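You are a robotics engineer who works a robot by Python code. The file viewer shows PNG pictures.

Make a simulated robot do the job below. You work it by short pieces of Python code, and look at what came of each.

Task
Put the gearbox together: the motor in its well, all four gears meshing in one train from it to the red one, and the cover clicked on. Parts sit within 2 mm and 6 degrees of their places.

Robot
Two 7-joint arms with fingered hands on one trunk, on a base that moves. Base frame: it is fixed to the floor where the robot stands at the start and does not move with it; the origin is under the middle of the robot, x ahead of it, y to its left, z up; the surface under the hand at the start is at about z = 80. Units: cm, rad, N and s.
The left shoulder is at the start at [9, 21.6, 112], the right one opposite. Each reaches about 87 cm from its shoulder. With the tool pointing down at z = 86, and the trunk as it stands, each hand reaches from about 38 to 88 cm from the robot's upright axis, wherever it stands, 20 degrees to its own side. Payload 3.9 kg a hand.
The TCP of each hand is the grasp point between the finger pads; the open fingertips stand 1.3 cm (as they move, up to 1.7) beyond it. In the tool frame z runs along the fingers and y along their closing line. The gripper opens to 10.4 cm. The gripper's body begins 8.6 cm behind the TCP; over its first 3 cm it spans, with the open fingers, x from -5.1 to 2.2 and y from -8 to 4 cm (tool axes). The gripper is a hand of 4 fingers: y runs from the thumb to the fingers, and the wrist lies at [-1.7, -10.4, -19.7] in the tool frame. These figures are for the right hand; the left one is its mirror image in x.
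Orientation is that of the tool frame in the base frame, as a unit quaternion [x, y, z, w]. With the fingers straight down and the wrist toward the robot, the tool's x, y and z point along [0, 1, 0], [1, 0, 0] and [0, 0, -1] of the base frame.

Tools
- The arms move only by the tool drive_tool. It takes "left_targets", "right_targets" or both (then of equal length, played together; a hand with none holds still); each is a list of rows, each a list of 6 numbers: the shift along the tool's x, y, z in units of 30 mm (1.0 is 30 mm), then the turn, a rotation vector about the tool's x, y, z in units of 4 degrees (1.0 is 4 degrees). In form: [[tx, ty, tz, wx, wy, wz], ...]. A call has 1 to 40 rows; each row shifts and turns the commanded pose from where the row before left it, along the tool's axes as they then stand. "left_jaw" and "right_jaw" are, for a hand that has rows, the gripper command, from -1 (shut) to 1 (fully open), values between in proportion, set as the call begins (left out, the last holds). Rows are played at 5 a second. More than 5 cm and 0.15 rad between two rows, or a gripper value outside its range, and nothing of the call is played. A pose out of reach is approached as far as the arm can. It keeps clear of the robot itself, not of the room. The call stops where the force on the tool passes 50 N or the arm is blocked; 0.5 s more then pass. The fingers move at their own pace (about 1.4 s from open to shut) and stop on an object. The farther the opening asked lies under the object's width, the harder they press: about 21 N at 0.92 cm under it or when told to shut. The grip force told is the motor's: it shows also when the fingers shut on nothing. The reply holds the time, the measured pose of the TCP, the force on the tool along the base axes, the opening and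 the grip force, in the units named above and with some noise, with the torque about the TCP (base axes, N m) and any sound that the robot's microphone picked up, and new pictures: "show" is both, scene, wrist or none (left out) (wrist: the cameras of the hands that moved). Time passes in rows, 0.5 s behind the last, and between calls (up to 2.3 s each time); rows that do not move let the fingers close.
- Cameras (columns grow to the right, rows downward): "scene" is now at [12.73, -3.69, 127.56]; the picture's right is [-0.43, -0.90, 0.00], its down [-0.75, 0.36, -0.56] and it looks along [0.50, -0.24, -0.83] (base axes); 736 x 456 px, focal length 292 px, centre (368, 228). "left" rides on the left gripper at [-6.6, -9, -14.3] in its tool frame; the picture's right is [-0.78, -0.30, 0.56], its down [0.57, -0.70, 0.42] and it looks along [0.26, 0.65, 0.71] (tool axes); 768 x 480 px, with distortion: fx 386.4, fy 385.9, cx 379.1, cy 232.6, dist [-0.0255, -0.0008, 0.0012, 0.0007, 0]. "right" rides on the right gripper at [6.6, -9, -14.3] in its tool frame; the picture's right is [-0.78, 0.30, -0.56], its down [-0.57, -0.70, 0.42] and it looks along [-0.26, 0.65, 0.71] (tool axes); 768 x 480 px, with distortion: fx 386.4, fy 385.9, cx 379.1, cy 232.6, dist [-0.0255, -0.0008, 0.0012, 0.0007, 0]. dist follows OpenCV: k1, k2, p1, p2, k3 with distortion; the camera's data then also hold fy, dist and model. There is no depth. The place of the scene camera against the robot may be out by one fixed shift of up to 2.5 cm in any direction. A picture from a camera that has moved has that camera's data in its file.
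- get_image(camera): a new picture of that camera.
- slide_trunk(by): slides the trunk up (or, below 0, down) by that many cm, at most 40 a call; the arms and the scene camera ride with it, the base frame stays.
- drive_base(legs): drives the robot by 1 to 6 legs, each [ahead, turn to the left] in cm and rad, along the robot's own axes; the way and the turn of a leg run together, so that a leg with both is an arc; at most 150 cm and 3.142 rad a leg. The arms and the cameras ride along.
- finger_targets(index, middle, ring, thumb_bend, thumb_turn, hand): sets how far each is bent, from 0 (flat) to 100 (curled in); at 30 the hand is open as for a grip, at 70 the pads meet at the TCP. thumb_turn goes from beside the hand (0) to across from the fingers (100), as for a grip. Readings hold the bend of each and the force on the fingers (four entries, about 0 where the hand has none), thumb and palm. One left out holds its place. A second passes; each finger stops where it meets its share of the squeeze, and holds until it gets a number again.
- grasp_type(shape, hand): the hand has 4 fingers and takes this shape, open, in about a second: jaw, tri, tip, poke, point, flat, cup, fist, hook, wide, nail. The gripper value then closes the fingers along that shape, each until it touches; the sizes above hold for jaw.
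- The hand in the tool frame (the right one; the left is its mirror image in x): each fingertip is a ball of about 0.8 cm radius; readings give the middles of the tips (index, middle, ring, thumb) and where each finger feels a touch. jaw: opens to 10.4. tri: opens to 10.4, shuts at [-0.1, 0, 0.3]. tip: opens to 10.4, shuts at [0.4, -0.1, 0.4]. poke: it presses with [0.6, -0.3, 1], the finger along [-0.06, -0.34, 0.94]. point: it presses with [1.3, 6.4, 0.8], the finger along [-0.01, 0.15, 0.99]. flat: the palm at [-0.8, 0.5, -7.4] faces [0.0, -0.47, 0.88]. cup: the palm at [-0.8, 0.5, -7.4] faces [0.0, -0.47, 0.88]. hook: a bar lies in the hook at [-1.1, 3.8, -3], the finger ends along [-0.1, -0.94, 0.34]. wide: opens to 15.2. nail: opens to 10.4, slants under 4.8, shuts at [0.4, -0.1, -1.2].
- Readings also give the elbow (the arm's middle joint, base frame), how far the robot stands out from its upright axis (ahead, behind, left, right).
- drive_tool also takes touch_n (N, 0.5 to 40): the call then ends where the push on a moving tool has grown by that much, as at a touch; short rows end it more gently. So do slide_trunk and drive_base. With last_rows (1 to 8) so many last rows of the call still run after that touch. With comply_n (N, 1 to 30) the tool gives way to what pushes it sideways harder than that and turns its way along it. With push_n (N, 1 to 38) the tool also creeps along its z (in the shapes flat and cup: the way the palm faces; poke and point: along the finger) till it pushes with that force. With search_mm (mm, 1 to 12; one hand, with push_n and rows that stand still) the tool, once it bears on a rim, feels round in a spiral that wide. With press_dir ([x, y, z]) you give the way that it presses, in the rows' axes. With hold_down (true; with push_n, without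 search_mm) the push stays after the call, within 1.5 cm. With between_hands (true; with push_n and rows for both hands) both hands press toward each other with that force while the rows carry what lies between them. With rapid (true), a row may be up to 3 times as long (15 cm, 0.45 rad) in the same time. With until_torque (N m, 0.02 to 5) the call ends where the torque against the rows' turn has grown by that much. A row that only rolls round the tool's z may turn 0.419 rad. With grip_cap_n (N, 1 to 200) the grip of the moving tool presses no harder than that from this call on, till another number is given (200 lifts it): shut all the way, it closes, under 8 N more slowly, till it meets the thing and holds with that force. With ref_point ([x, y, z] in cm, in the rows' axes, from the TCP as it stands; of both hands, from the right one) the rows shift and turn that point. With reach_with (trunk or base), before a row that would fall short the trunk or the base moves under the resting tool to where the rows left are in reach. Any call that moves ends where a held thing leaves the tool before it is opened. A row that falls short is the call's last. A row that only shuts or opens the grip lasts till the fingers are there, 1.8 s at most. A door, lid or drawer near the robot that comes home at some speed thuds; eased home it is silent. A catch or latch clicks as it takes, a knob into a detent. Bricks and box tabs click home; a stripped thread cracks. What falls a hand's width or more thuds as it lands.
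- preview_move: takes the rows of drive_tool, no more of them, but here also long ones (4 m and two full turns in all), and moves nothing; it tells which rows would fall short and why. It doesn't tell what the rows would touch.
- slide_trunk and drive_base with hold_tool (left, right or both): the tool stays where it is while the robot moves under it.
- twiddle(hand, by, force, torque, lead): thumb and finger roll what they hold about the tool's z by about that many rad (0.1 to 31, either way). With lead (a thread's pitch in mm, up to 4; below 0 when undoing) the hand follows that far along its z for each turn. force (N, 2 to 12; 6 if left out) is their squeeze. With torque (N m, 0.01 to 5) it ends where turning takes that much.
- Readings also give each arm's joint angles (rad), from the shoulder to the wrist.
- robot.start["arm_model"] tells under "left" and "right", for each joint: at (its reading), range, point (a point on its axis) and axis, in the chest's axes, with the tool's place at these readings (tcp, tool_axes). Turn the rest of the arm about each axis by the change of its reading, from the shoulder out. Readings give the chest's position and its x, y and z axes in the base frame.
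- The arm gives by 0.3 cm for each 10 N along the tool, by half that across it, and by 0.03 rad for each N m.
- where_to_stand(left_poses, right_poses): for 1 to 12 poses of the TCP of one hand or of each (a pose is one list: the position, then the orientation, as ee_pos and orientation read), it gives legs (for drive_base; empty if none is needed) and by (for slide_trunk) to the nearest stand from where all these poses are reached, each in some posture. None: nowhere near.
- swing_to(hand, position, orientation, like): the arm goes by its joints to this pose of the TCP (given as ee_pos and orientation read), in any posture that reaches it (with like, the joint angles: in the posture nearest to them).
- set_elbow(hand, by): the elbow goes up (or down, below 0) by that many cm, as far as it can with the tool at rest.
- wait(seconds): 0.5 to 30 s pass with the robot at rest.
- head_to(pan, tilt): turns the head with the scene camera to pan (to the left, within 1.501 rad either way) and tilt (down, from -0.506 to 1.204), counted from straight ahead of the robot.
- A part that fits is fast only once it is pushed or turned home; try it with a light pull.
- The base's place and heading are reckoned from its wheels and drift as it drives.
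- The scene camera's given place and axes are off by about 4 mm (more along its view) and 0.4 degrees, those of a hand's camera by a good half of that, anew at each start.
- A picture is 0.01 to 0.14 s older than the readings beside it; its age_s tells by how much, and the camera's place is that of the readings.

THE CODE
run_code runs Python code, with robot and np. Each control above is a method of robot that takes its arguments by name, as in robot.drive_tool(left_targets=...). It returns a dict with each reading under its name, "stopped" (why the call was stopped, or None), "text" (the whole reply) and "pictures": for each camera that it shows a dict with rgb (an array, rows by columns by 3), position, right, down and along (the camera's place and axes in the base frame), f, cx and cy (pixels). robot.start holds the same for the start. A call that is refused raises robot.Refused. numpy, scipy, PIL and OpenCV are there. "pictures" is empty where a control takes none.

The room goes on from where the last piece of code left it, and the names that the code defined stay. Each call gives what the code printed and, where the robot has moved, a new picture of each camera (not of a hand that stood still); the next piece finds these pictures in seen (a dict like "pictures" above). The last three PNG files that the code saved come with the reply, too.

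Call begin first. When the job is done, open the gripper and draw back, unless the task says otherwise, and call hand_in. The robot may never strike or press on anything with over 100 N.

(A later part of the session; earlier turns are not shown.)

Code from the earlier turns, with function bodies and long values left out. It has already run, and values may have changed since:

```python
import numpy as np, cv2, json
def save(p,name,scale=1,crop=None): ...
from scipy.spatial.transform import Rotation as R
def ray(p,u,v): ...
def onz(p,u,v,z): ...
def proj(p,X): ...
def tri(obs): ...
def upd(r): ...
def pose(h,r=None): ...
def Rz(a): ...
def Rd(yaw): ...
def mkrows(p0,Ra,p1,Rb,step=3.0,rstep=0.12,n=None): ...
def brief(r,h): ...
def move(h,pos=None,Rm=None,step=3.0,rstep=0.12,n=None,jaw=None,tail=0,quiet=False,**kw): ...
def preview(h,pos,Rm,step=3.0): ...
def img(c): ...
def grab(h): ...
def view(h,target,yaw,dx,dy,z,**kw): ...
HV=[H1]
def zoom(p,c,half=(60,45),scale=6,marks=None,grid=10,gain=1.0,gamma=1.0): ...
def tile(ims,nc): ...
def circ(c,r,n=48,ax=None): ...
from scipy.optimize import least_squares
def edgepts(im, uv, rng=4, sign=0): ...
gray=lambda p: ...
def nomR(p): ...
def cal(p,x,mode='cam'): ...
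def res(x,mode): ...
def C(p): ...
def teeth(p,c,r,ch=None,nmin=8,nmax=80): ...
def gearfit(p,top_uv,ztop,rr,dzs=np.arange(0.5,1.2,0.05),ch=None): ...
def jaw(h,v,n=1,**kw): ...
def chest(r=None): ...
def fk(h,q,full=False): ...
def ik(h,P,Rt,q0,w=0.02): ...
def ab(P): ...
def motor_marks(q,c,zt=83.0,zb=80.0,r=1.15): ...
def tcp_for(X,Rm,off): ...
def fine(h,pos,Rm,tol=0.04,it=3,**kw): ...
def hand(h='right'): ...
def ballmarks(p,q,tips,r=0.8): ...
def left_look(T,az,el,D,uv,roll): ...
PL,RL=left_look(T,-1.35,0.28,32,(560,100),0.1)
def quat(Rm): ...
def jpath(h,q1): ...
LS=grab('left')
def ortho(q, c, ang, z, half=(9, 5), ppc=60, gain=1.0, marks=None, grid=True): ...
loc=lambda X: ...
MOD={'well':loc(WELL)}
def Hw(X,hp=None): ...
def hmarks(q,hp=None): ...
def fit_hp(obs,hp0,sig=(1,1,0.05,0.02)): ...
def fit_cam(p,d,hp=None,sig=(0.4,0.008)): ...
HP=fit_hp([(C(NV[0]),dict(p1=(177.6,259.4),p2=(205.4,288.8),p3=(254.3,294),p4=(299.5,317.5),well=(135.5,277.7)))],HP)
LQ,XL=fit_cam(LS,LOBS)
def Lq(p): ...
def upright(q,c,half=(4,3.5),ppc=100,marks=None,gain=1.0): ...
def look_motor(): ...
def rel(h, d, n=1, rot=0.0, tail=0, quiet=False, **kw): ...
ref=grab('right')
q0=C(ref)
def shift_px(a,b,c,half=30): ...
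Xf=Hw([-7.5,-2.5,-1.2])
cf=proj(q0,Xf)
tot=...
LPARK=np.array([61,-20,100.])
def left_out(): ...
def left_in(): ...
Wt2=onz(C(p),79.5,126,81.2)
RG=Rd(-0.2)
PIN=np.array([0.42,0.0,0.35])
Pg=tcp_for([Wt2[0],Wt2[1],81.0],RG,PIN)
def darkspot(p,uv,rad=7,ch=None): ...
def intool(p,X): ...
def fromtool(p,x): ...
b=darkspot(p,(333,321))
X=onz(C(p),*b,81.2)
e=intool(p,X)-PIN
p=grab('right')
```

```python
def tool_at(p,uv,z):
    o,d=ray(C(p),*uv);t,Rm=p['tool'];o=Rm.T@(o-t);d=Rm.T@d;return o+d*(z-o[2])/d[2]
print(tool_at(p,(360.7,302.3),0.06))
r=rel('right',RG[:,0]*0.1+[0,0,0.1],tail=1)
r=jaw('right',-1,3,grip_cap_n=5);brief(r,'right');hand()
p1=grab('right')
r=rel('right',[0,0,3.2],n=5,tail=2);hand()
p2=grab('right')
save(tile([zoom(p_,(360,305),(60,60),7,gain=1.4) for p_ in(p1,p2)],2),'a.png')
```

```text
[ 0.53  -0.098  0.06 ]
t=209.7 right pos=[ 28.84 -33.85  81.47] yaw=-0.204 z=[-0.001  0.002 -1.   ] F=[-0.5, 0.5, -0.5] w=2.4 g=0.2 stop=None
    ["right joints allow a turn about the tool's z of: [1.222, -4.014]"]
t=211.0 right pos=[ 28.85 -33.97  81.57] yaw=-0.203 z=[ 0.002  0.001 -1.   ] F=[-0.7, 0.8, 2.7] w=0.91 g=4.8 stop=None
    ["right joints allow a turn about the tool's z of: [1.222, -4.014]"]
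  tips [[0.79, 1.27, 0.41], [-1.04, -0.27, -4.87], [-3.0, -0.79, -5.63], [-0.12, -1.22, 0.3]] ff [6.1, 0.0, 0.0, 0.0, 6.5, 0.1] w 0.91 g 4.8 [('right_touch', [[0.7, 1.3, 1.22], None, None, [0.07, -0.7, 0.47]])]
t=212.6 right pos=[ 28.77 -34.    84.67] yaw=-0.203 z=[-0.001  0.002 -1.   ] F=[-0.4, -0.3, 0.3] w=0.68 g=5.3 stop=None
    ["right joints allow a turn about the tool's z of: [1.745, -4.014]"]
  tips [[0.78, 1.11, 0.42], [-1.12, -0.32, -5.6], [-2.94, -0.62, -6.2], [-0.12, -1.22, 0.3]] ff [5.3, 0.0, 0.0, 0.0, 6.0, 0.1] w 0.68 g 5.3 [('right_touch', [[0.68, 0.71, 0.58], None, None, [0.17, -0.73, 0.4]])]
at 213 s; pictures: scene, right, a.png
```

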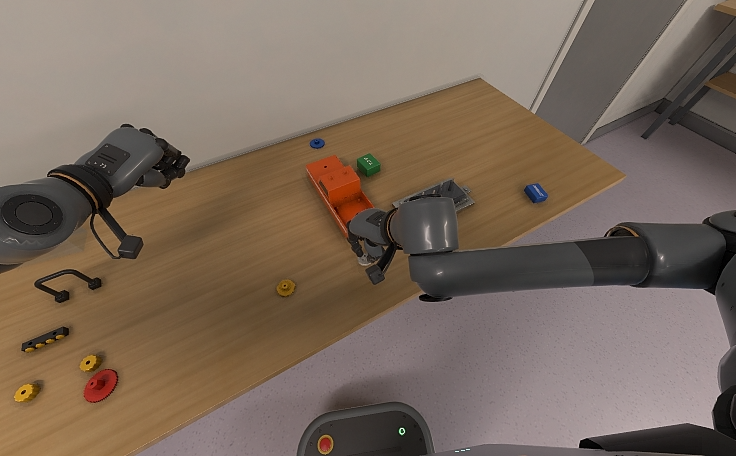

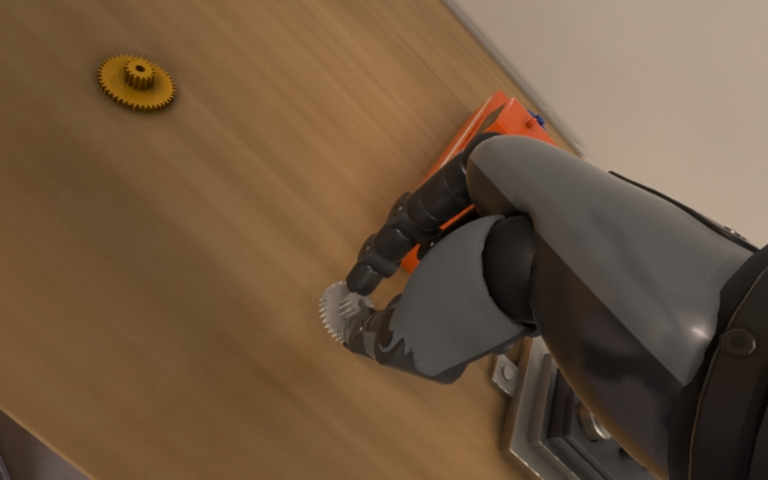

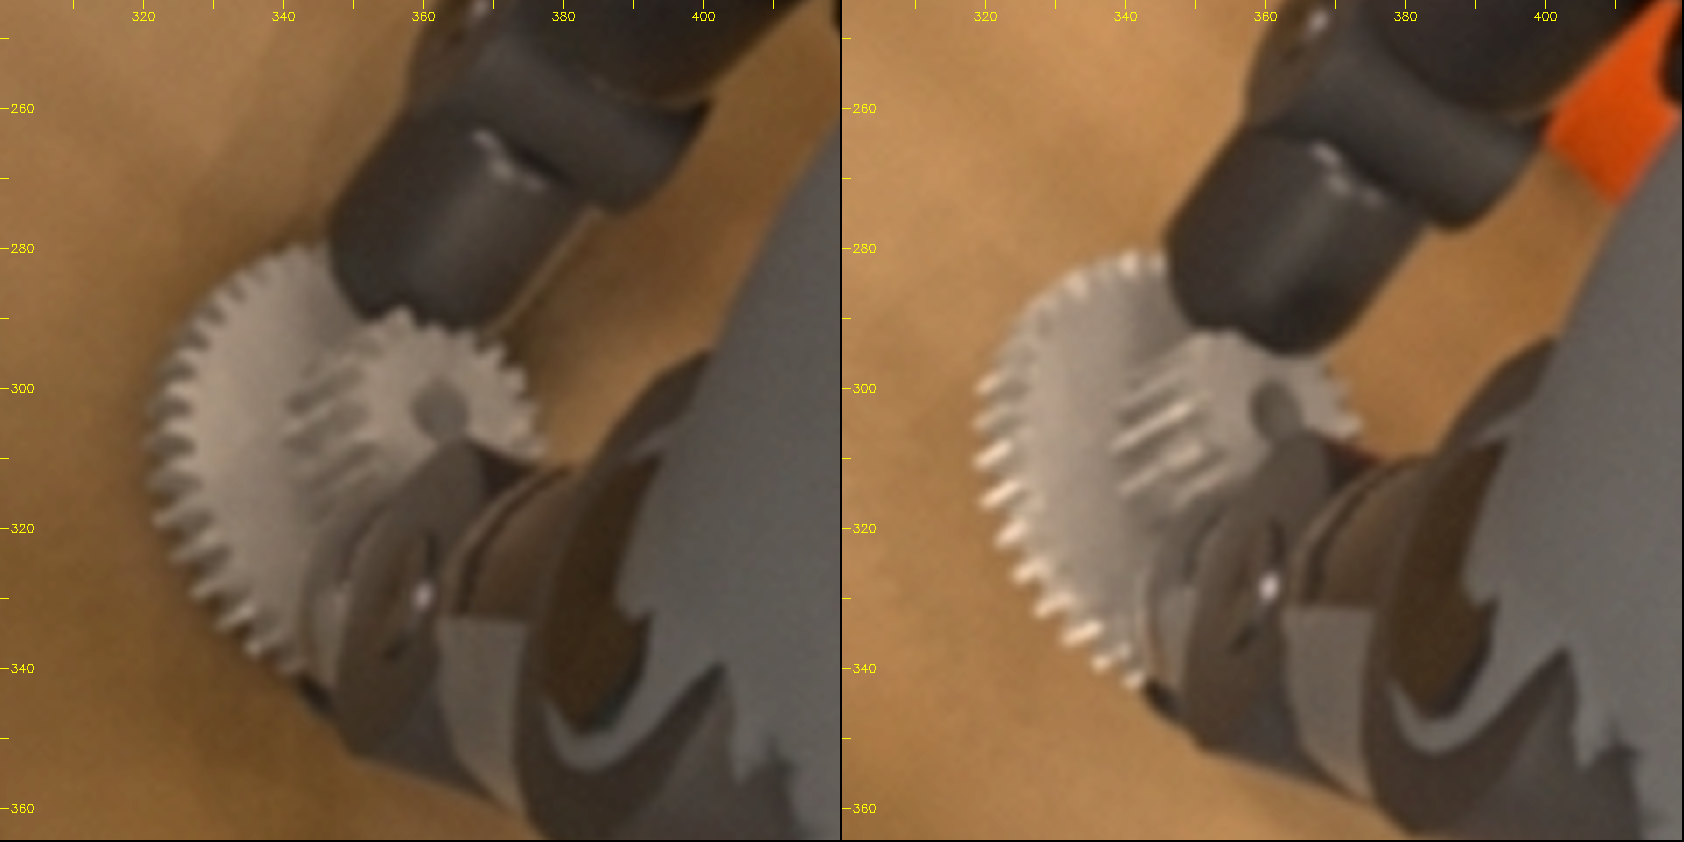

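```python
r=rel('right',[0,0,8],n=5)
RI=Rd(0.0)
r=move('right',tcp_for(Hw('p1')+[0,0,5.5],RI,[0.42,0,1.4]),RI,step=2);hand()
left_in()
r=move('right',tcp_for(Hw('p1')+[0,0,2],RI,[0.42,0,1.4]),RI,step=1,tail=2);hand()
pr=grab('right');pl=grab('left')
save(tile([upright(Lq(pl),Hw('p1')+[0,0,0.5],(4,4.5),100,[Hw('p1'),Hw('p2'),Hw('p3'),Hw('p4')],1.2),zoom(pr,(345,315),(65,65),7,gain=1.4)],2),'a.png')
```

```text
t=214.0 right pos=[ 28.74 -33.98  92.55] yaw=-0.204 z=[-0.001  0.002 -1.   ] F=[0.2, -0.4, -0.8] w=0.74 g=5.1 stop=None
    ["right joints allow a turn about the tool's z of: [1.745, -4.014]"]
t=216.6 right pos=[ 28.31 -54.61  92.77] yaw=-0.003 z=[ 0.     0.006 -1.   ] F=[0.4, 1.1, -0.4] w=0.74 g=5.0 stop=None
    ["right joints allow a turn about the tool's z of: [2.618, -3.142]"]
  tips [[0.78, 1.11, 0.42], [-1.12, -0.32, -5.6], [-2.97, -0.54, -6.31], [-0.01, -1.19, 0.33]] ff [6.0, 0.1, 0.0, 0.0, 6.0, 0.0] w 0.74 g 5.0 [('right_touch', [[0.75, 0.67, 0.58], None, None, [0.23, -0.6, 0.42]])]
t=222.8 left pos=[ 34.36 -36.16  91.41] yaw=-1.440 z=[ 0.502 -0.432 -0.749] F=[-0.4, -0.6, -1.0] w=0.0 g=0.1 stop=None
    ["left joints allow a turn about the tool's z of: [1.92, -1.745]"]
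[0.874, 0.805, -1.566, 2.155, -0.496, -1.281, 1.36] [47.41, 7.15, 105.36]
t=224.0 right pos=[ 28.28 -54.39  89.08] yaw=0.008 z=[ 0.001  0.004 -1.   ] F=[-0.5, -0.3, 1.2] w=0.74 g=5.0 stop=None
    ["right joints allow a turn about the tool's z of: [2.618, -3.142]"]
  tips [[0.78, 1.11, 0.42], [-1.12, -0.32, -5.6], [-2.97, -0.54, -6.31], [-0.01, -1.19, 0.33]] ff [6.0, 0.0, 0.0, 0.0, 6.0, 0.0] w 0.74 g 5.0 [('right_touch', [[0.76, 0.71, 0.58], None, None, [0.2, -0.63, 0.38]])]
at 224 s; pictures: scene, right, left, a.png
```

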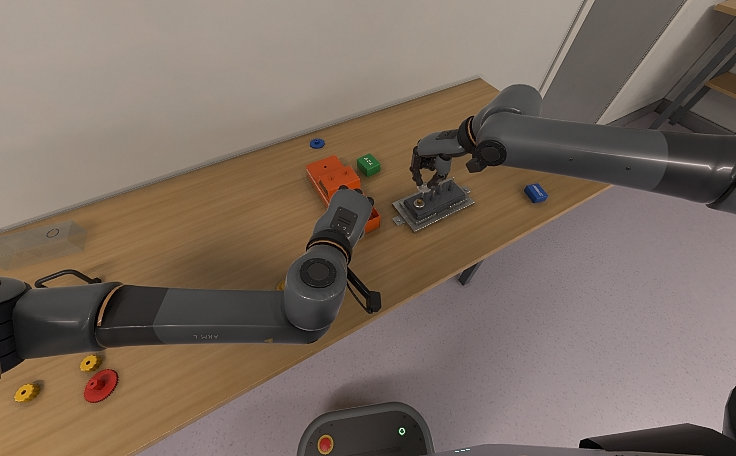

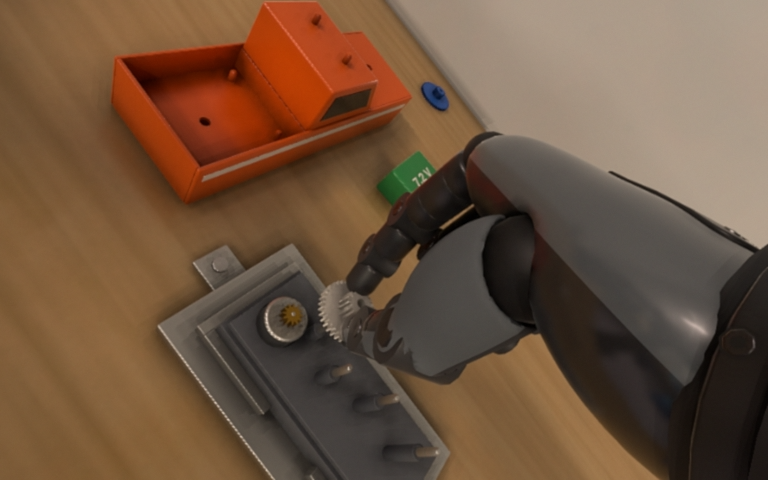

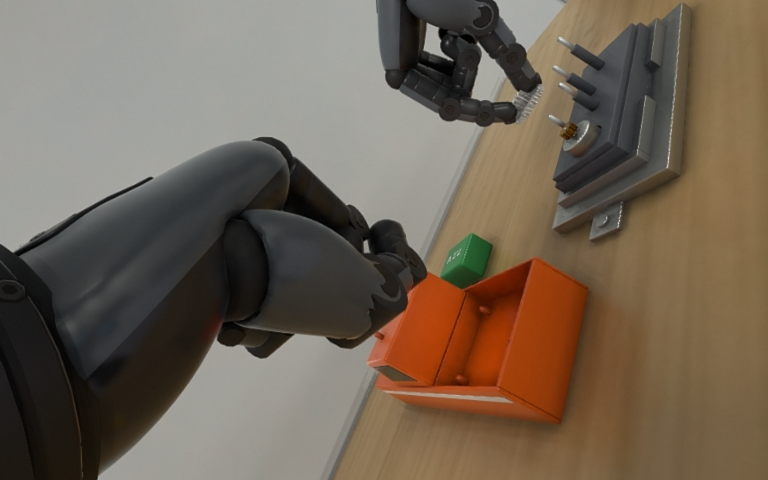

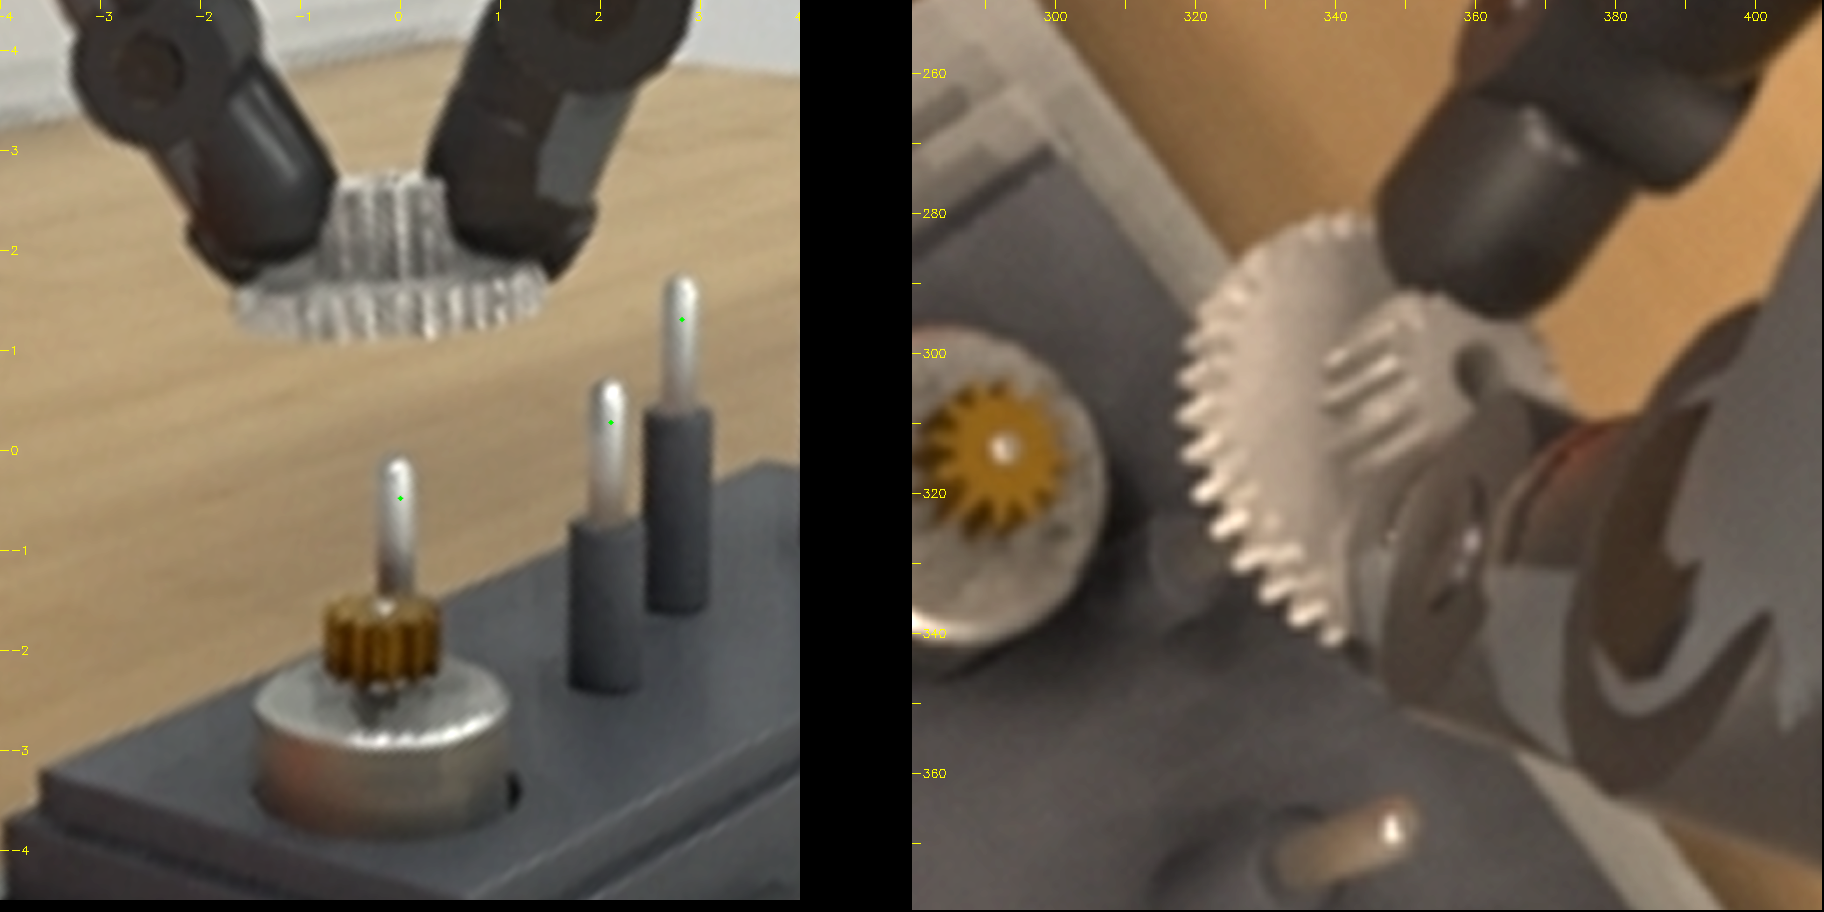

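```python
from scipy.optimize import minimize
def profile(N,ph=0.0):
    rp=0.04*N;P=[];pa=2*np.pi/N
    for k in range(N):
        for da,rr in((-0.33,rp-0.1),(-0.25,rp),(-0.11,rp+0.08),(0.11,rp+0.08),(0.25,rp),(0.33,rp-0.1)):
            a=ph+(k+da)*pa;P.append((rr*np.cos(a),rr*np.sin(a)))
    return np.array(P)
def tiltR(tx,ty):  # axis = (tx,ty,1)
    a=np.array([tx,ty,1.]);a/=np.linalg.norm(a);k=np.cross([0,0,1.],a);s_=np.linalg.norm(k)
    return R.from_rotvec(k/s_*np.arcsin(s_)).as_matrix() if s_>1e-9 else np.eye(3)
def gear_solids(x,G):
    Rg=tiltR(x[3],x[4]);out=[]
    for prof,z0,z1 in((profile(G['N'],x[5]),0,G['h1']),(G['hub'](x),G['h1'],G['h'])):
        out.append([np.c_[prof,np.full(len(prof),z)]@Rg.T+x[:3] for z in(z0,z1)])
    return out
def render(q,x,G,box,ss=4):
    x0,y0,w,h=box;im=np.zeros((h*ss,w*ss),np.uint8)
    for lo,hi in gear_solids(x,G):
        a=((proj(q,lo)-[x0,y0]+0.5)*ss-0.5);b=((proj(q,hi)-[x0,y0]+0.5)*ss-0.5)
        for t in np.linspace(0,1,int(np.abs(a-b).max()/2)+2):
            cv2.fillPoly(im,[np.round((a+(b-a)*t)*16).astype(np.int32)],255,cv2.LINE_8,4)
    im=cv2.resize(im.astype(np.float32)/255,(w,h),interpolation=cv2.INTER_AREA)
    return cv2.GaussianBlur(im,(0,0),0.8)
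def gear_lines(x,G):
    Rg=tiltR(x[3],x[4]);ax=Rg[:,2];L=[]
    for lo,hi in gear_solids(x,G): L+= [np.vstack([hi,hi[:1]])]
    L+=[circ(x[:3],0.04*G['N']+0.08,ax=ax),circ(x[:3]+ax*G['h'],0.22,ax=ax)]
    return L
GW=dict(N=36,h1=0.4,h=1.25,hub=lambda x:profile(16,x[5]))
# check the model on the gear as it lay on the table (close left picture)
q=LQ;Xw_=onz(q,686,422.5,81.25)
x=np.r_[Xw_[:2],80.0,0,0,np.radians(4.1)]
x2=np.r_[onz(C(HV[2]),104.2,36.8,81.25)[:2],80.0,0,0,np.radians(4.1)]
save(tile([zoom(LS,(712,432),(55,48),8,[proj(q,l) for l in gear_lines(x,GW)]),zoom(HV[2],(104,47),(30,26),14,[proj(C(HV[2]),l) for l in gear_lines(x2,GW)])],2),'a.png')
```

```text
at 224 s; pictures: a.png
```

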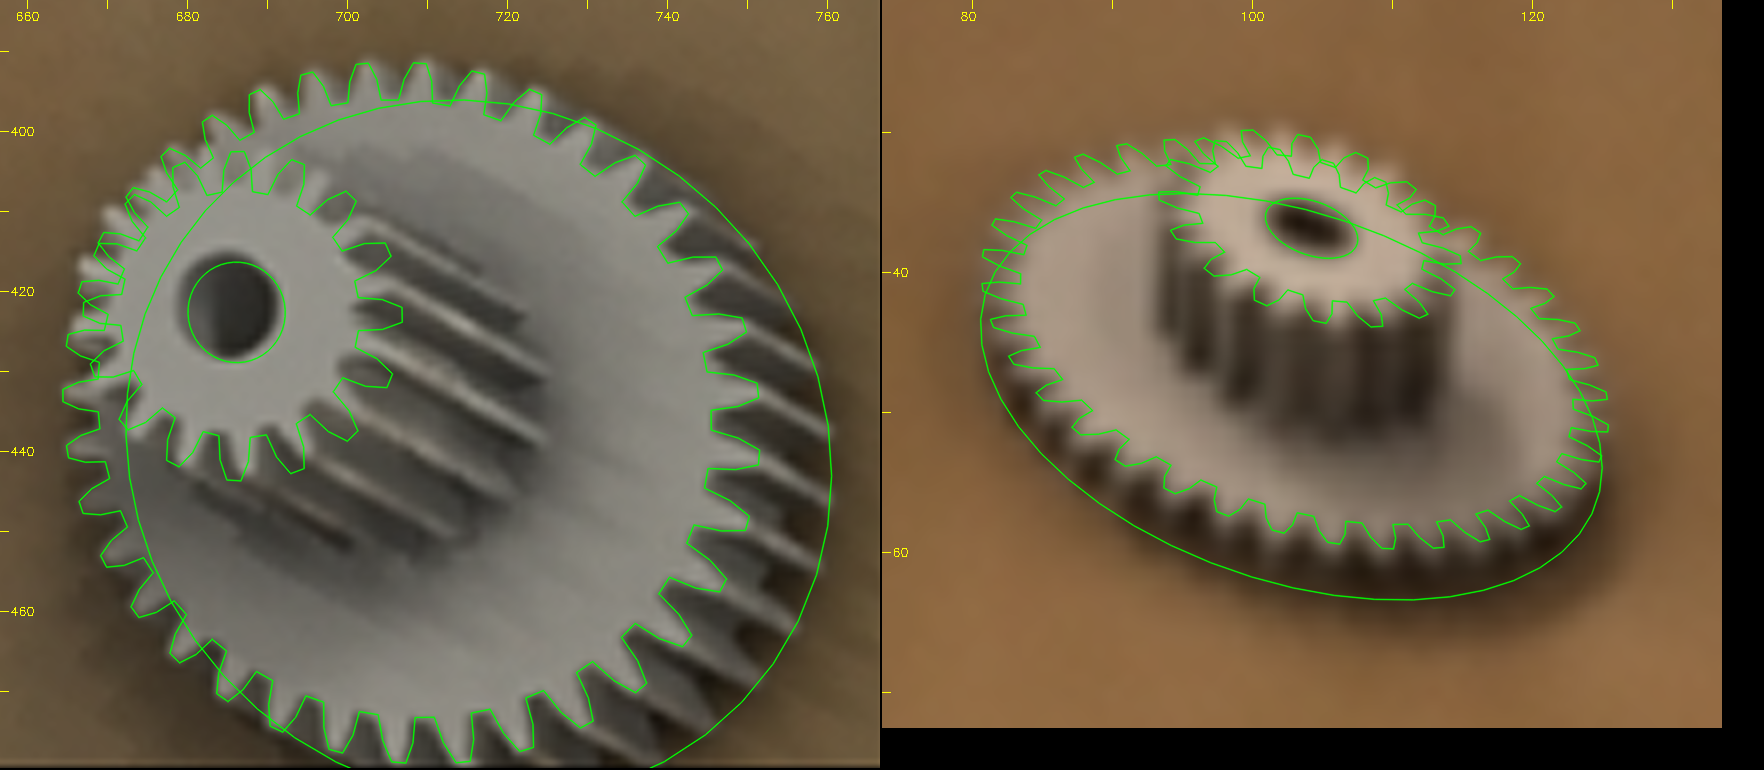

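```python
GW['h']=1.3
LREF=dict(pic=LS,q=LQ)
def track(a,b,c,c2,half=9,srch=8):
    x,y=int(round(c[0])),int(round(c[1]));x2,y2=int(round(c2[0])),int(round(c2[1]))
    A=gray(a).astype(np.float32);B=gray(b).astype(np.float32)
    if min(x,y)<half or min(x2,y2)<half+srch or x2>767-half-srch or y2>479-half-srch: return None,0
    up=lambda I:cv2.resize(I,None,fx=4,fy=4,interpolation=cv2.INTER_CUBIC)
    m=cv2.matchTemplate(up(B[y2-half-srch:y2+half+srch+1,x2-half-srch:x2+half+srch+1]),up(A[y-half:y+half+1,x-half:x+half+1]),cv2.TM_CCOEFF_NORMED)
    _,mx,_,l=cv2.minMaxLoc(m)
    return np.array(c)+[x2-x,y2-y]+np.array(l)/4-srch,mx
LPTS=[MOD['cA'],MOD['cD'],MOD['cC'],np.array([-7.1,-2.85,-0.5]),np.array([7.1,-2.85,-0.5]),np.array([-7.1,2.85,-0.5]),MOD['p1'],MOD['p2'],MOD['p3'],MOD['p4'],MOD['p4']*[1,1,0]]
def regL(p,verbose=False):
    q0=cal(p,XL,'cam');obs=[]
    for X in LPTS:
        uv,sc=track(LREF['pic'],p,proj(LREF['q'],Hw(X,LREF.get('hp',HP0))),proj(q0,Hw(X)),half=7)
        if sc>0.9: obs.append((X,uv))
    def f(x):
        q=cal(p,XL+x,'cam');return np.concatenate([proj(q,Hw(X))-uv for X,uv in obs]+[x[:3]/0.2*0.2,x[3:]/0.005*0.2])
    so=least_squares(f,np.zeros(6),loss='soft_l1',f_scale=0.3)
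    print('regL n',len(obs),'rms',np.sqrt(np.mean(so.fun[:-6]**2)).round(2),so.x if verbose else '')
    return cal(p,XL+so.x,'cam')
HP0=HP.copy()
ql=regL(pl,True)
def alpha_white(p):
    im=p['rgb'].astype(np.float32);return im[...,2]/(im[...,0]+1e-3),im.mean(2)
def boxof(q,X,r):
    c=proj(q,X);return (int(c[0]-r),int(c[1]-r),2*r,2*r)
qr=C(pr);x=np.r_[fromtool(pr,tool_at(pr,(360,303.2),0.15))-[0,0,1.3],0,0,0]
x[:3]=tri([(qr,360,303.2),(ql,*proj(ql,x[:3]+[0,0,1.3]))])[0]-[0,0,1.3]
bl=boxof(ql,x[:3]+[0,0,.5],32);br=boxof(qr,x[:3]+[0,0,.5],48)
cut=lambda im,b:im[b[1]:b[1]+b[3],b[0]:b[0]+b[2]]
ims=[]
for p_,b_ in((pl,bl),(p2,br)):
    ra,br_=alpha_white(p_)
    ims+=[cv2.resize(np.repeat(np.clip(cut(v,b_),0,255).astype(np.uint8)[...,None],3,2),(450,450),interpolation=cv2.INTER_NEAREST) for v in(ra*255,br_)]
    print(np.percentile(cut(ra,b_),[5,25,50,75,95]),np.percentile(cut(br_,b_),[5,25,50,75,95]))
save(tile(ims,4),'a.png')
```

```text
regL n 11 rms 0.11 [ 0.017 -0.195 -0.005 -0.003  0.003 -0.001]
[0.65  0.671 0.769 0.909 0.964] [ 33.333  65.    117.5   132.333 160.667]
[0.411 0.455 0.6   0.755 0.808] [ 34.     48.     82.     92.667 106.333]
at 224 s; pictures: a.png
```

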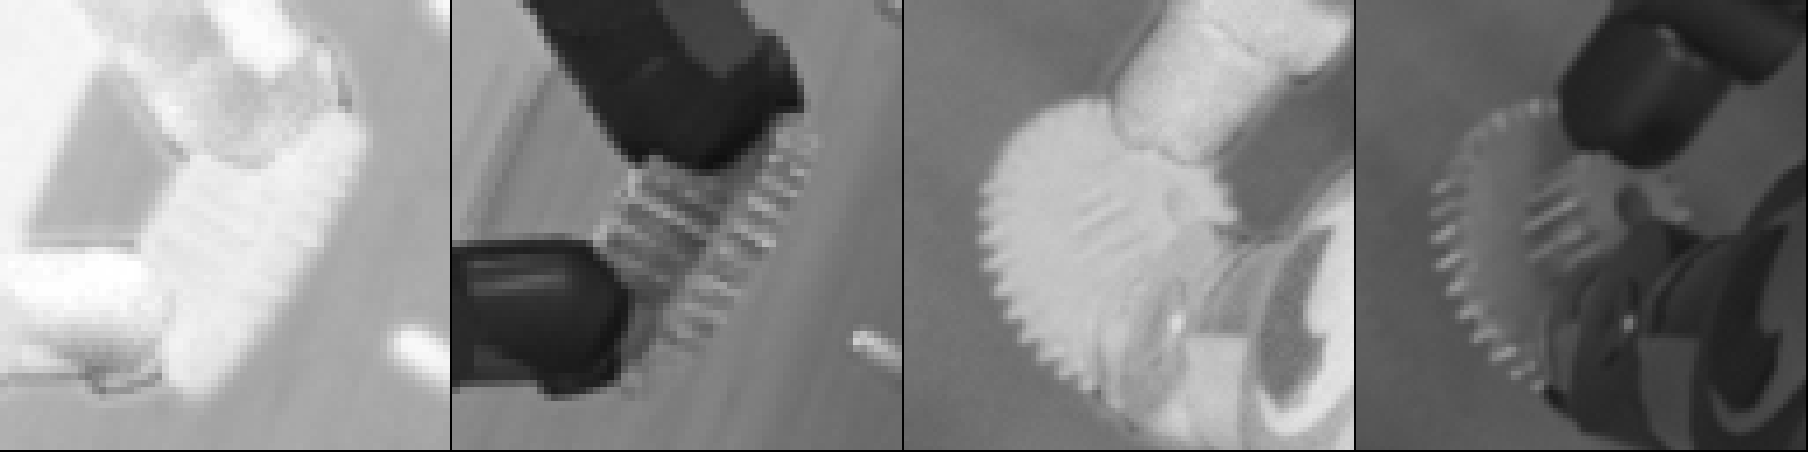

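```python
def pintip(p,q,j,ch=(1,0,0),srch=5):
    # match the outline of the round pin end; returns pixel of the ball centre
    X=Hw('p%d'%j);c=proj(q,X);b=(int(c[0])-14,int(c[1])-14,28,28);ss=6
    a=(proj(q,X-[0,0,0.7])-c);rad=0.2*q['f']/((X-q['position'])@q['along'])
    I=cut(p['rgb'].astype(np.float32)@np.array(ch,np.float32),b);I=np.minimum(I,np.percentile(I,92))
    best=(-1,None)
    yy,xx=np.mgrid[0:28,0:28];
    for dx in np.arange(-srch,srch+.1,0.25):
        for dy in np.arange(-srch,srch+.1,0.25):
            px=xx+b[0]-c[0]-dx;py=yy+b[1]-c[1]-dy;t=np.clip((px*a[0]+py*a[1])/(a@a),0,1.6)
            d=np.hypot(px-t*a[0],py-t*a[1]);T_=1/(1+np.exp((d-rad)/0.6));w=(d<rad+3.5)&(t<0.9)
            cc=np.corrcoef(T_[w],I[w])[0,1]
            if cc>best[0]: best=(cc,c+[dx,dy])
    return best[1],best[0]
def regR(p,obs,sig=(0.12,0.003)):
    q0=C(p)
    def f(x):
        q=cal(q0,x,'cam');return np.concatenate([proj(q,Hw(X))-np.array(uv) for X,uv in obs]+[x[:3]/sig[0]*0.4,x[3:]/sig[1]*0.4])
    so=least_squares(f,np.zeros(6),loss='soft_l1',f_scale=0.5)
    q=cal(q0,so.x,'cam');print('regR rms',np.sqrt(np.mean(so.fun[:-6]**2)).round(2),'shift',q['position']-q0['position'],so.x[3:])
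    return q
obs=[]
for j in(2,3,4):
    uv,sc=pintip(pr,C(pr),j);print(j,uv,sc,uv-proj(C(pr),Hw('p%d'%j)));obs.append(('p%d'%j,uv))
qr=regR(pr,obs)
def fit_gear(views,x0,G,pts=(),phases=4,prior=None):
    def cost(x):
        c=0
        for q,A,Wt_,b in views: c+=np.sum(Wt_*(render(q,x,G,b)-A)**2)
        for q,dz,uv,w in pts: c+=w*np.sum((proj(q,x[:3]+tiltR(x[3],x[4])[:,2]*dz)-np.array(uv))**2)
        if prior: c+=prior(x)
        return c
    sc=np.array([.05,.05,.05,.04,.04,.02]);best=None;x0=np.array(x0,float)
    for k in range(phases):
        xs=x0.copy();xs[5]+=k*2*np.pi/G['N']/phases
        so=minimize(lambda y:cost(xs+y*sc),np.zeros(6),method='Nelder-Mead',options=dict(initial_simplex=np.vstack([np.zeros(6),np.eye(6)*1.5]),maxfev=260,xatol=.05,fatol=.02))
        if best is None or so.fun<best[0]: best=(so.fun,xs+so.x*sc)
    xs=best[1]
    so=minimize(lambda y:cost(xs+y*sc),np.zeros(6),method='Nelder-Mead',options=dict(initial_simplex=np.vstack([np.zeros(6),np.eye(6)*.8]),maxfev=400,xatol=.02,fatol=.005))
    x=xs+so.x*sc;print('gear cost',round(so.fun,1),'pos',x[:3],'tilt deg',np.degrees(x[3:5]),'phase',np.degrees(x[5]).round(1));return x
def dil(m,k): return cv2.dilate(m.astype(np.uint8),np.ones((k,k),np.uint8))>0
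ra,b_=alpha_white(pl);Al=np.clip((cut(ra,bl)-0.67)/(0.9-0.67),0,1);Wl=~dil(cut(b_,bl)<72,5);Wl[45:,52:]=0
ra,b_=alpha_white(p2);fm=dil(cut(b_,br)<62,5);fm[cut(np.mgrid[:480,:768][1],br)>364]=1
I=cut(gray(pr),br);Ar=np.clip((I-62)/(100-62),0,1);Wr=~fm&(cut(np.mgrid[:480,:768][1],br)>311)&(cut(np.mgrid[:480,:768][0],br)>290)
x=fit_gear([(ql,Al,Wl,bl),(qr,Ar,Wr,br)],x,GW,[(qr,1.3,(360.0,303.2),3)])
print(x[:3]-Hw('p1'))
save(tile([upright(ql,x[:3]+[0,0,0.3],(2.5,2.5),170,gear_lines(x,GW),1.2),zoom(pr,(345,310),(42,42),10,[proj(qr,l) for l in gear_lines(x,GW)],gain=1.4)],2),'a.png')
```

```text
2 [348.603 367.989] 0.9646770169950025 [ 0.5 -1. ]
3 [393.358 398.695] 0.45098425067228 [-1.75  0.  ]
4 [431.294 452.222] 0.36365552776636156 [-5.   0.5]
regR rms 1.19 shift [-0.048  0.04   0.071] [ 0.    -0.001 -0.013]
gear cost 427.0 pos [ 28.117 -53.843  87.606] tilt deg [ 4.79  -3.266] phase 1.1
[-0.067  0.262  1.812]
at 224 s; pictures: a.png
```

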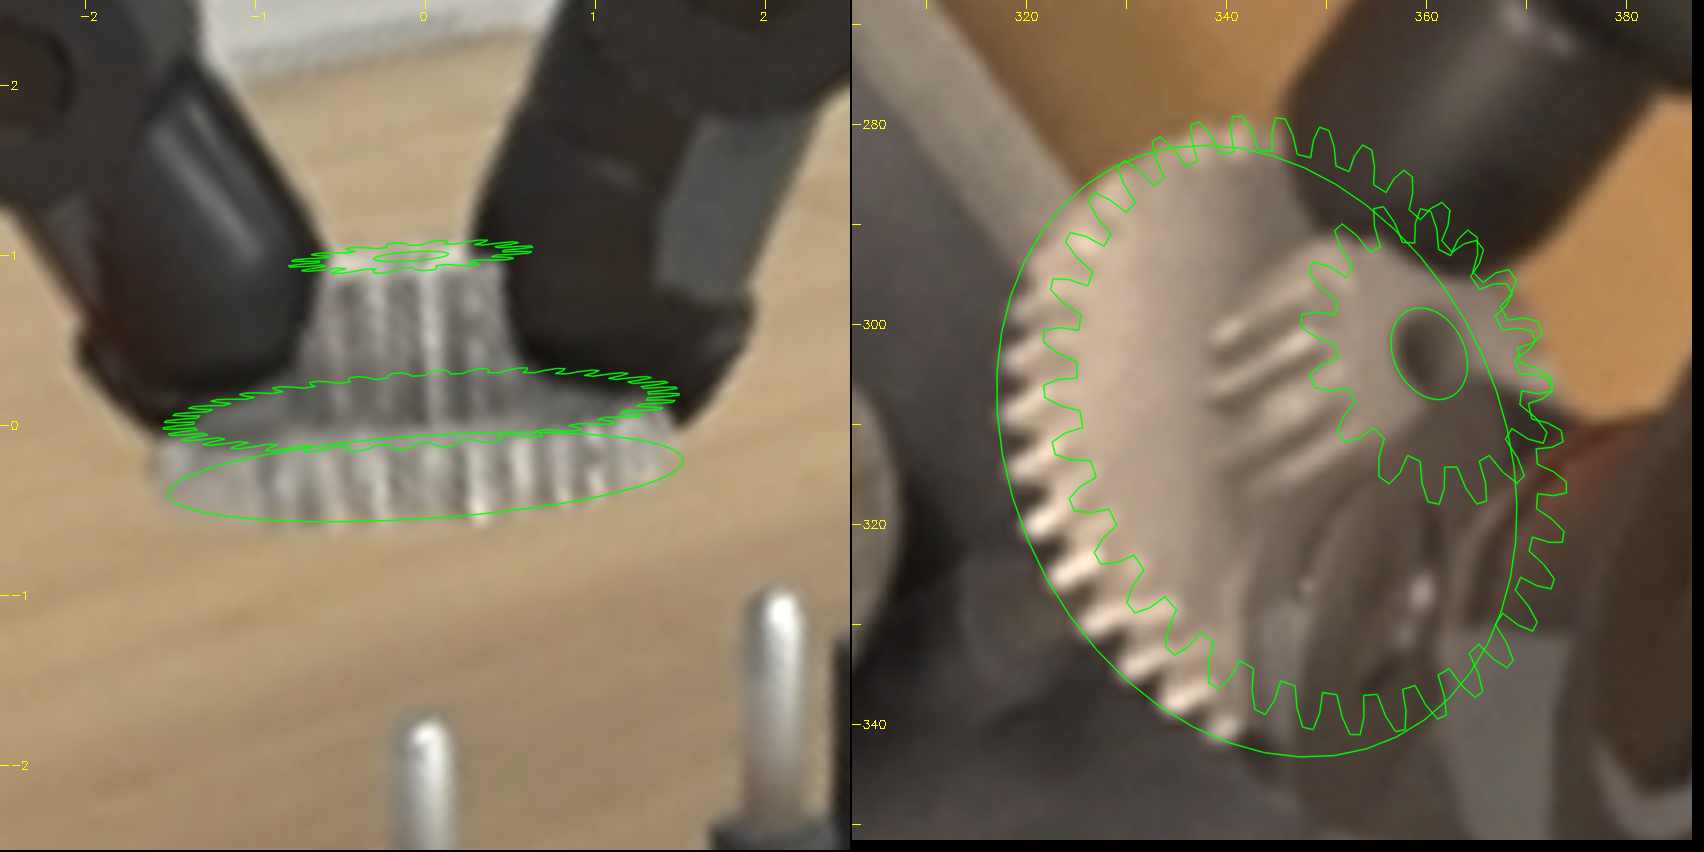

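```python
def pinlines(j):
    X=MOD['p%d'%j];sh=SH1+0.5*(j-1)
    return [Hw(circ(X*[1,1,0],0.35,20)),Hw(circ(X*[1,1,0]+[0,0,sh],0.35,20)),Hw(X)]
SH1=1.2
def hlines(): return [Hw(np.array([MOD[k] for k in('cA','cB','cC','cD','cA')])),Hw(circ(MOD['well'],1.26))]+sum([pinlines(j) for j in(1,2,3,4)],[])
save(zoom(pr,(335,370),(125,110),5,[proj(C(pr),l) for l in hlines()],gain=1.5),'a.png')
save(upright(ql,Hw([-1,0,1.5]),(7,4.5),120,hlines(),1.3),'b.png')
```

```text
at 224 s; pictures: a.png, b.png
```

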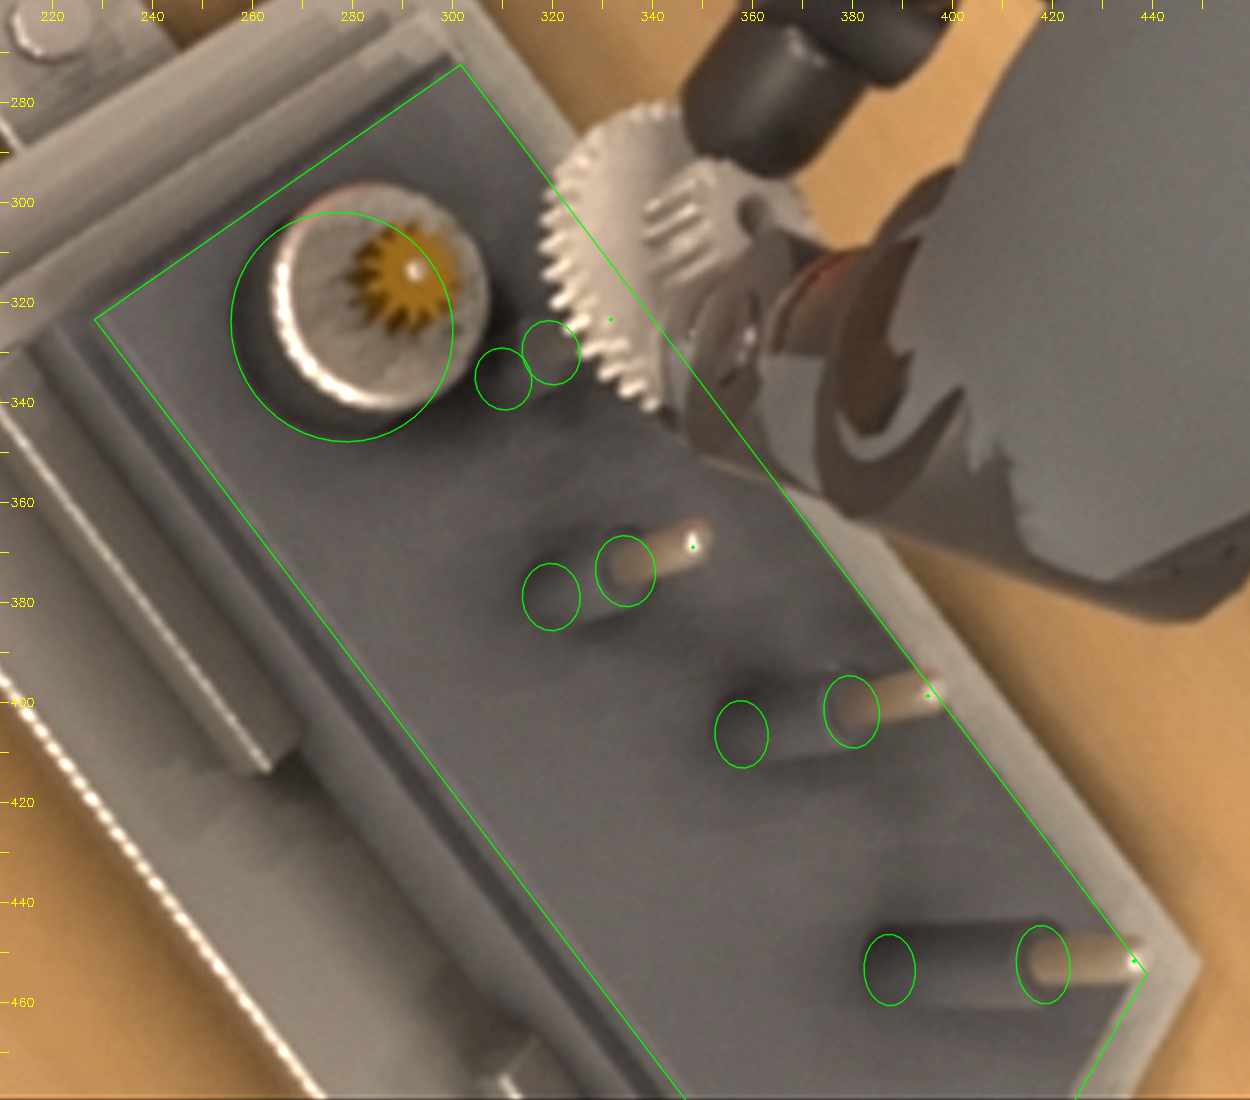

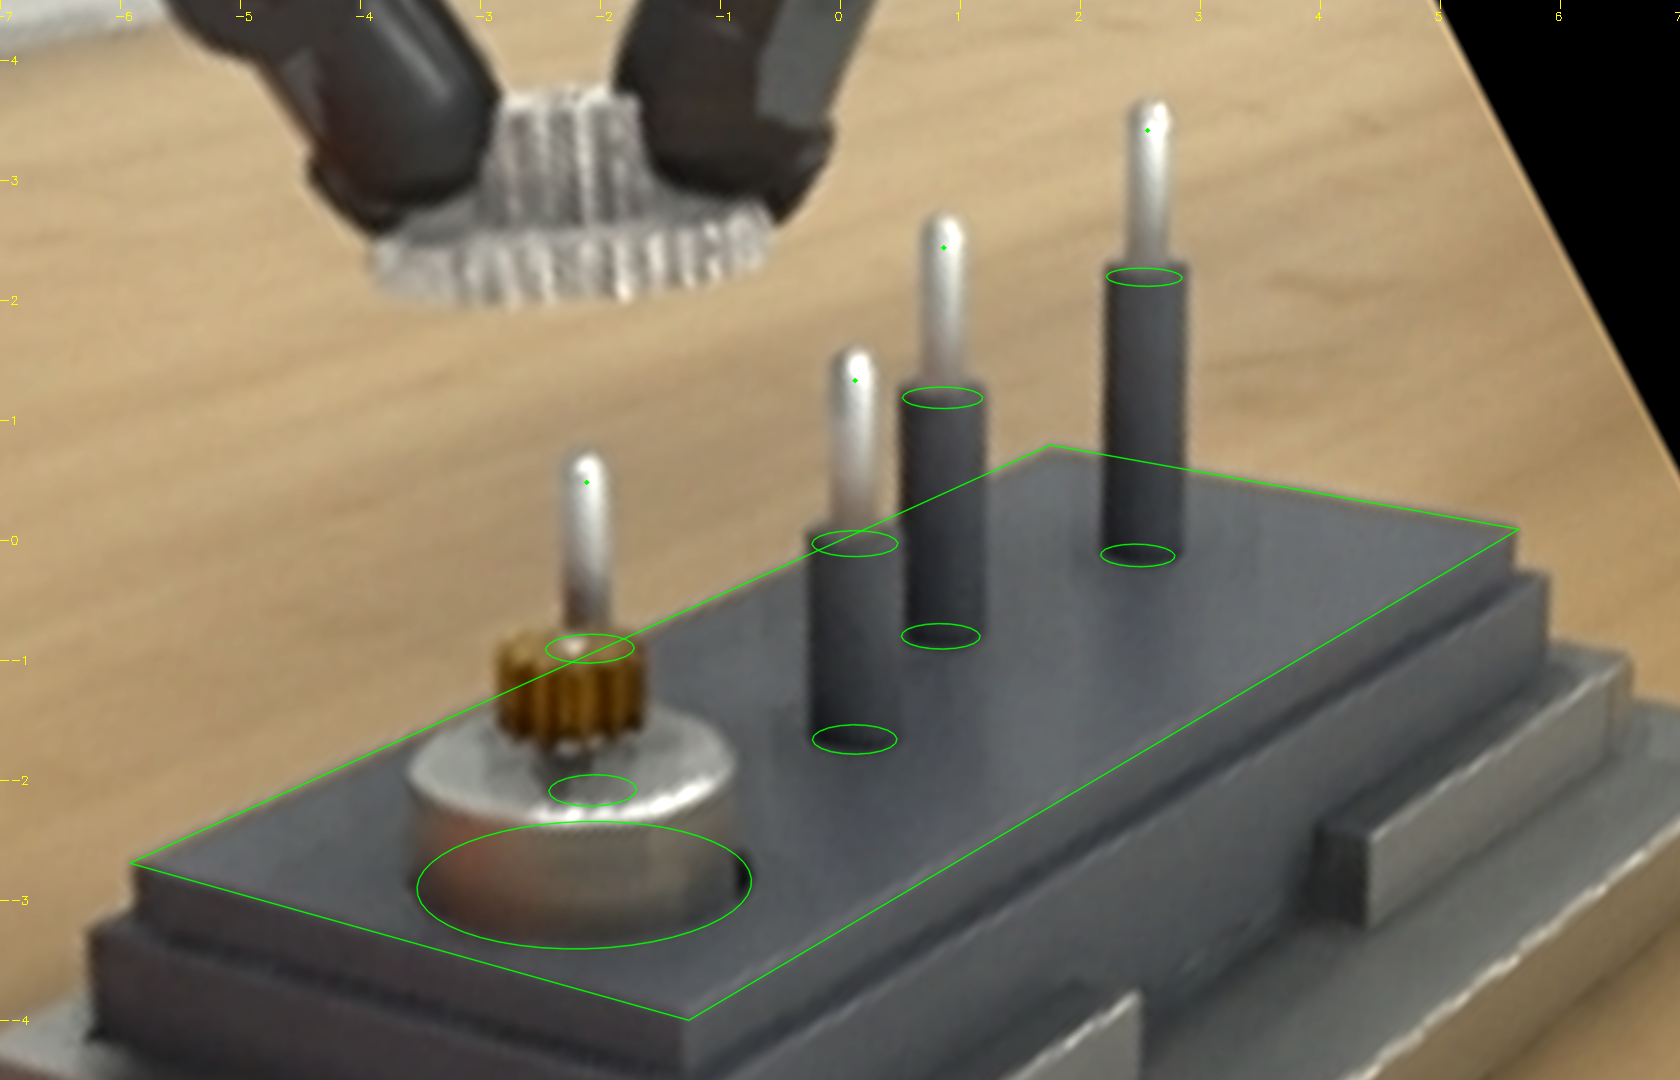

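```python
qr=regR(pr,[('p2',(348.6,368)),('p3',(395.6,397.7)),('p4',(436.3,451.5)),('cD',(229,323.5)),('cA',(301,272))])
Wr=~fm&(cut(np.mgrid[:480,:768][1],br)>311)&(cut(np.mgrid[:480,:768][0],br)>296)
Ar=np.clip((I-60)/(115-60),0,1)
inner=cv2.erode(render(qr,x,GW,br),np.ones((9,9),np.uint8))>0.95;Wr&=~inner
x=fit_gear([(ql,Al,Wl,bl),(qr,Ar,Wr,br)],x,GW,[(qr,1.3,(360.0,303.2),3)],phases=2)
print(x[:3]-Hw('p1'))
def resid(v,x,G):
    q,A,Wt_,b=v;m=render(q,x,G,b);return cv2.resize((np.dstack([A*Wt_,m*Wt_,0.3*~Wt_])*255).astype(np.uint8),(420,420),interpolation=cv2.INTER_NEAREST)
save(tile([upright(ql,x[:3]+[0,0,0.3],(2.2,2.2),160,gear_lines(x,GW),1.2),zoom(pr,(345,310),(36,36),10,[proj(qr,l) for l in gear_lines(x,GW)],gain=1.4),np.vstack([resid((ql,Al,Wl,bl),x,GW),resid((qr,Ar,Wr,br),x,GW)])],3),'a.png')
```

```text
regR rms 0.41 shift [-0.03   0.012 -0.   ] [-0.     0.001  0.001]
gear cost 353.6 pos [ 28.079 -53.864  87.607] tilt deg [ 5.553 -2.518] phase 8.8
[-0.105  0.241  1.813]
at 224 s; pictures: none, as the robot has not moved
```

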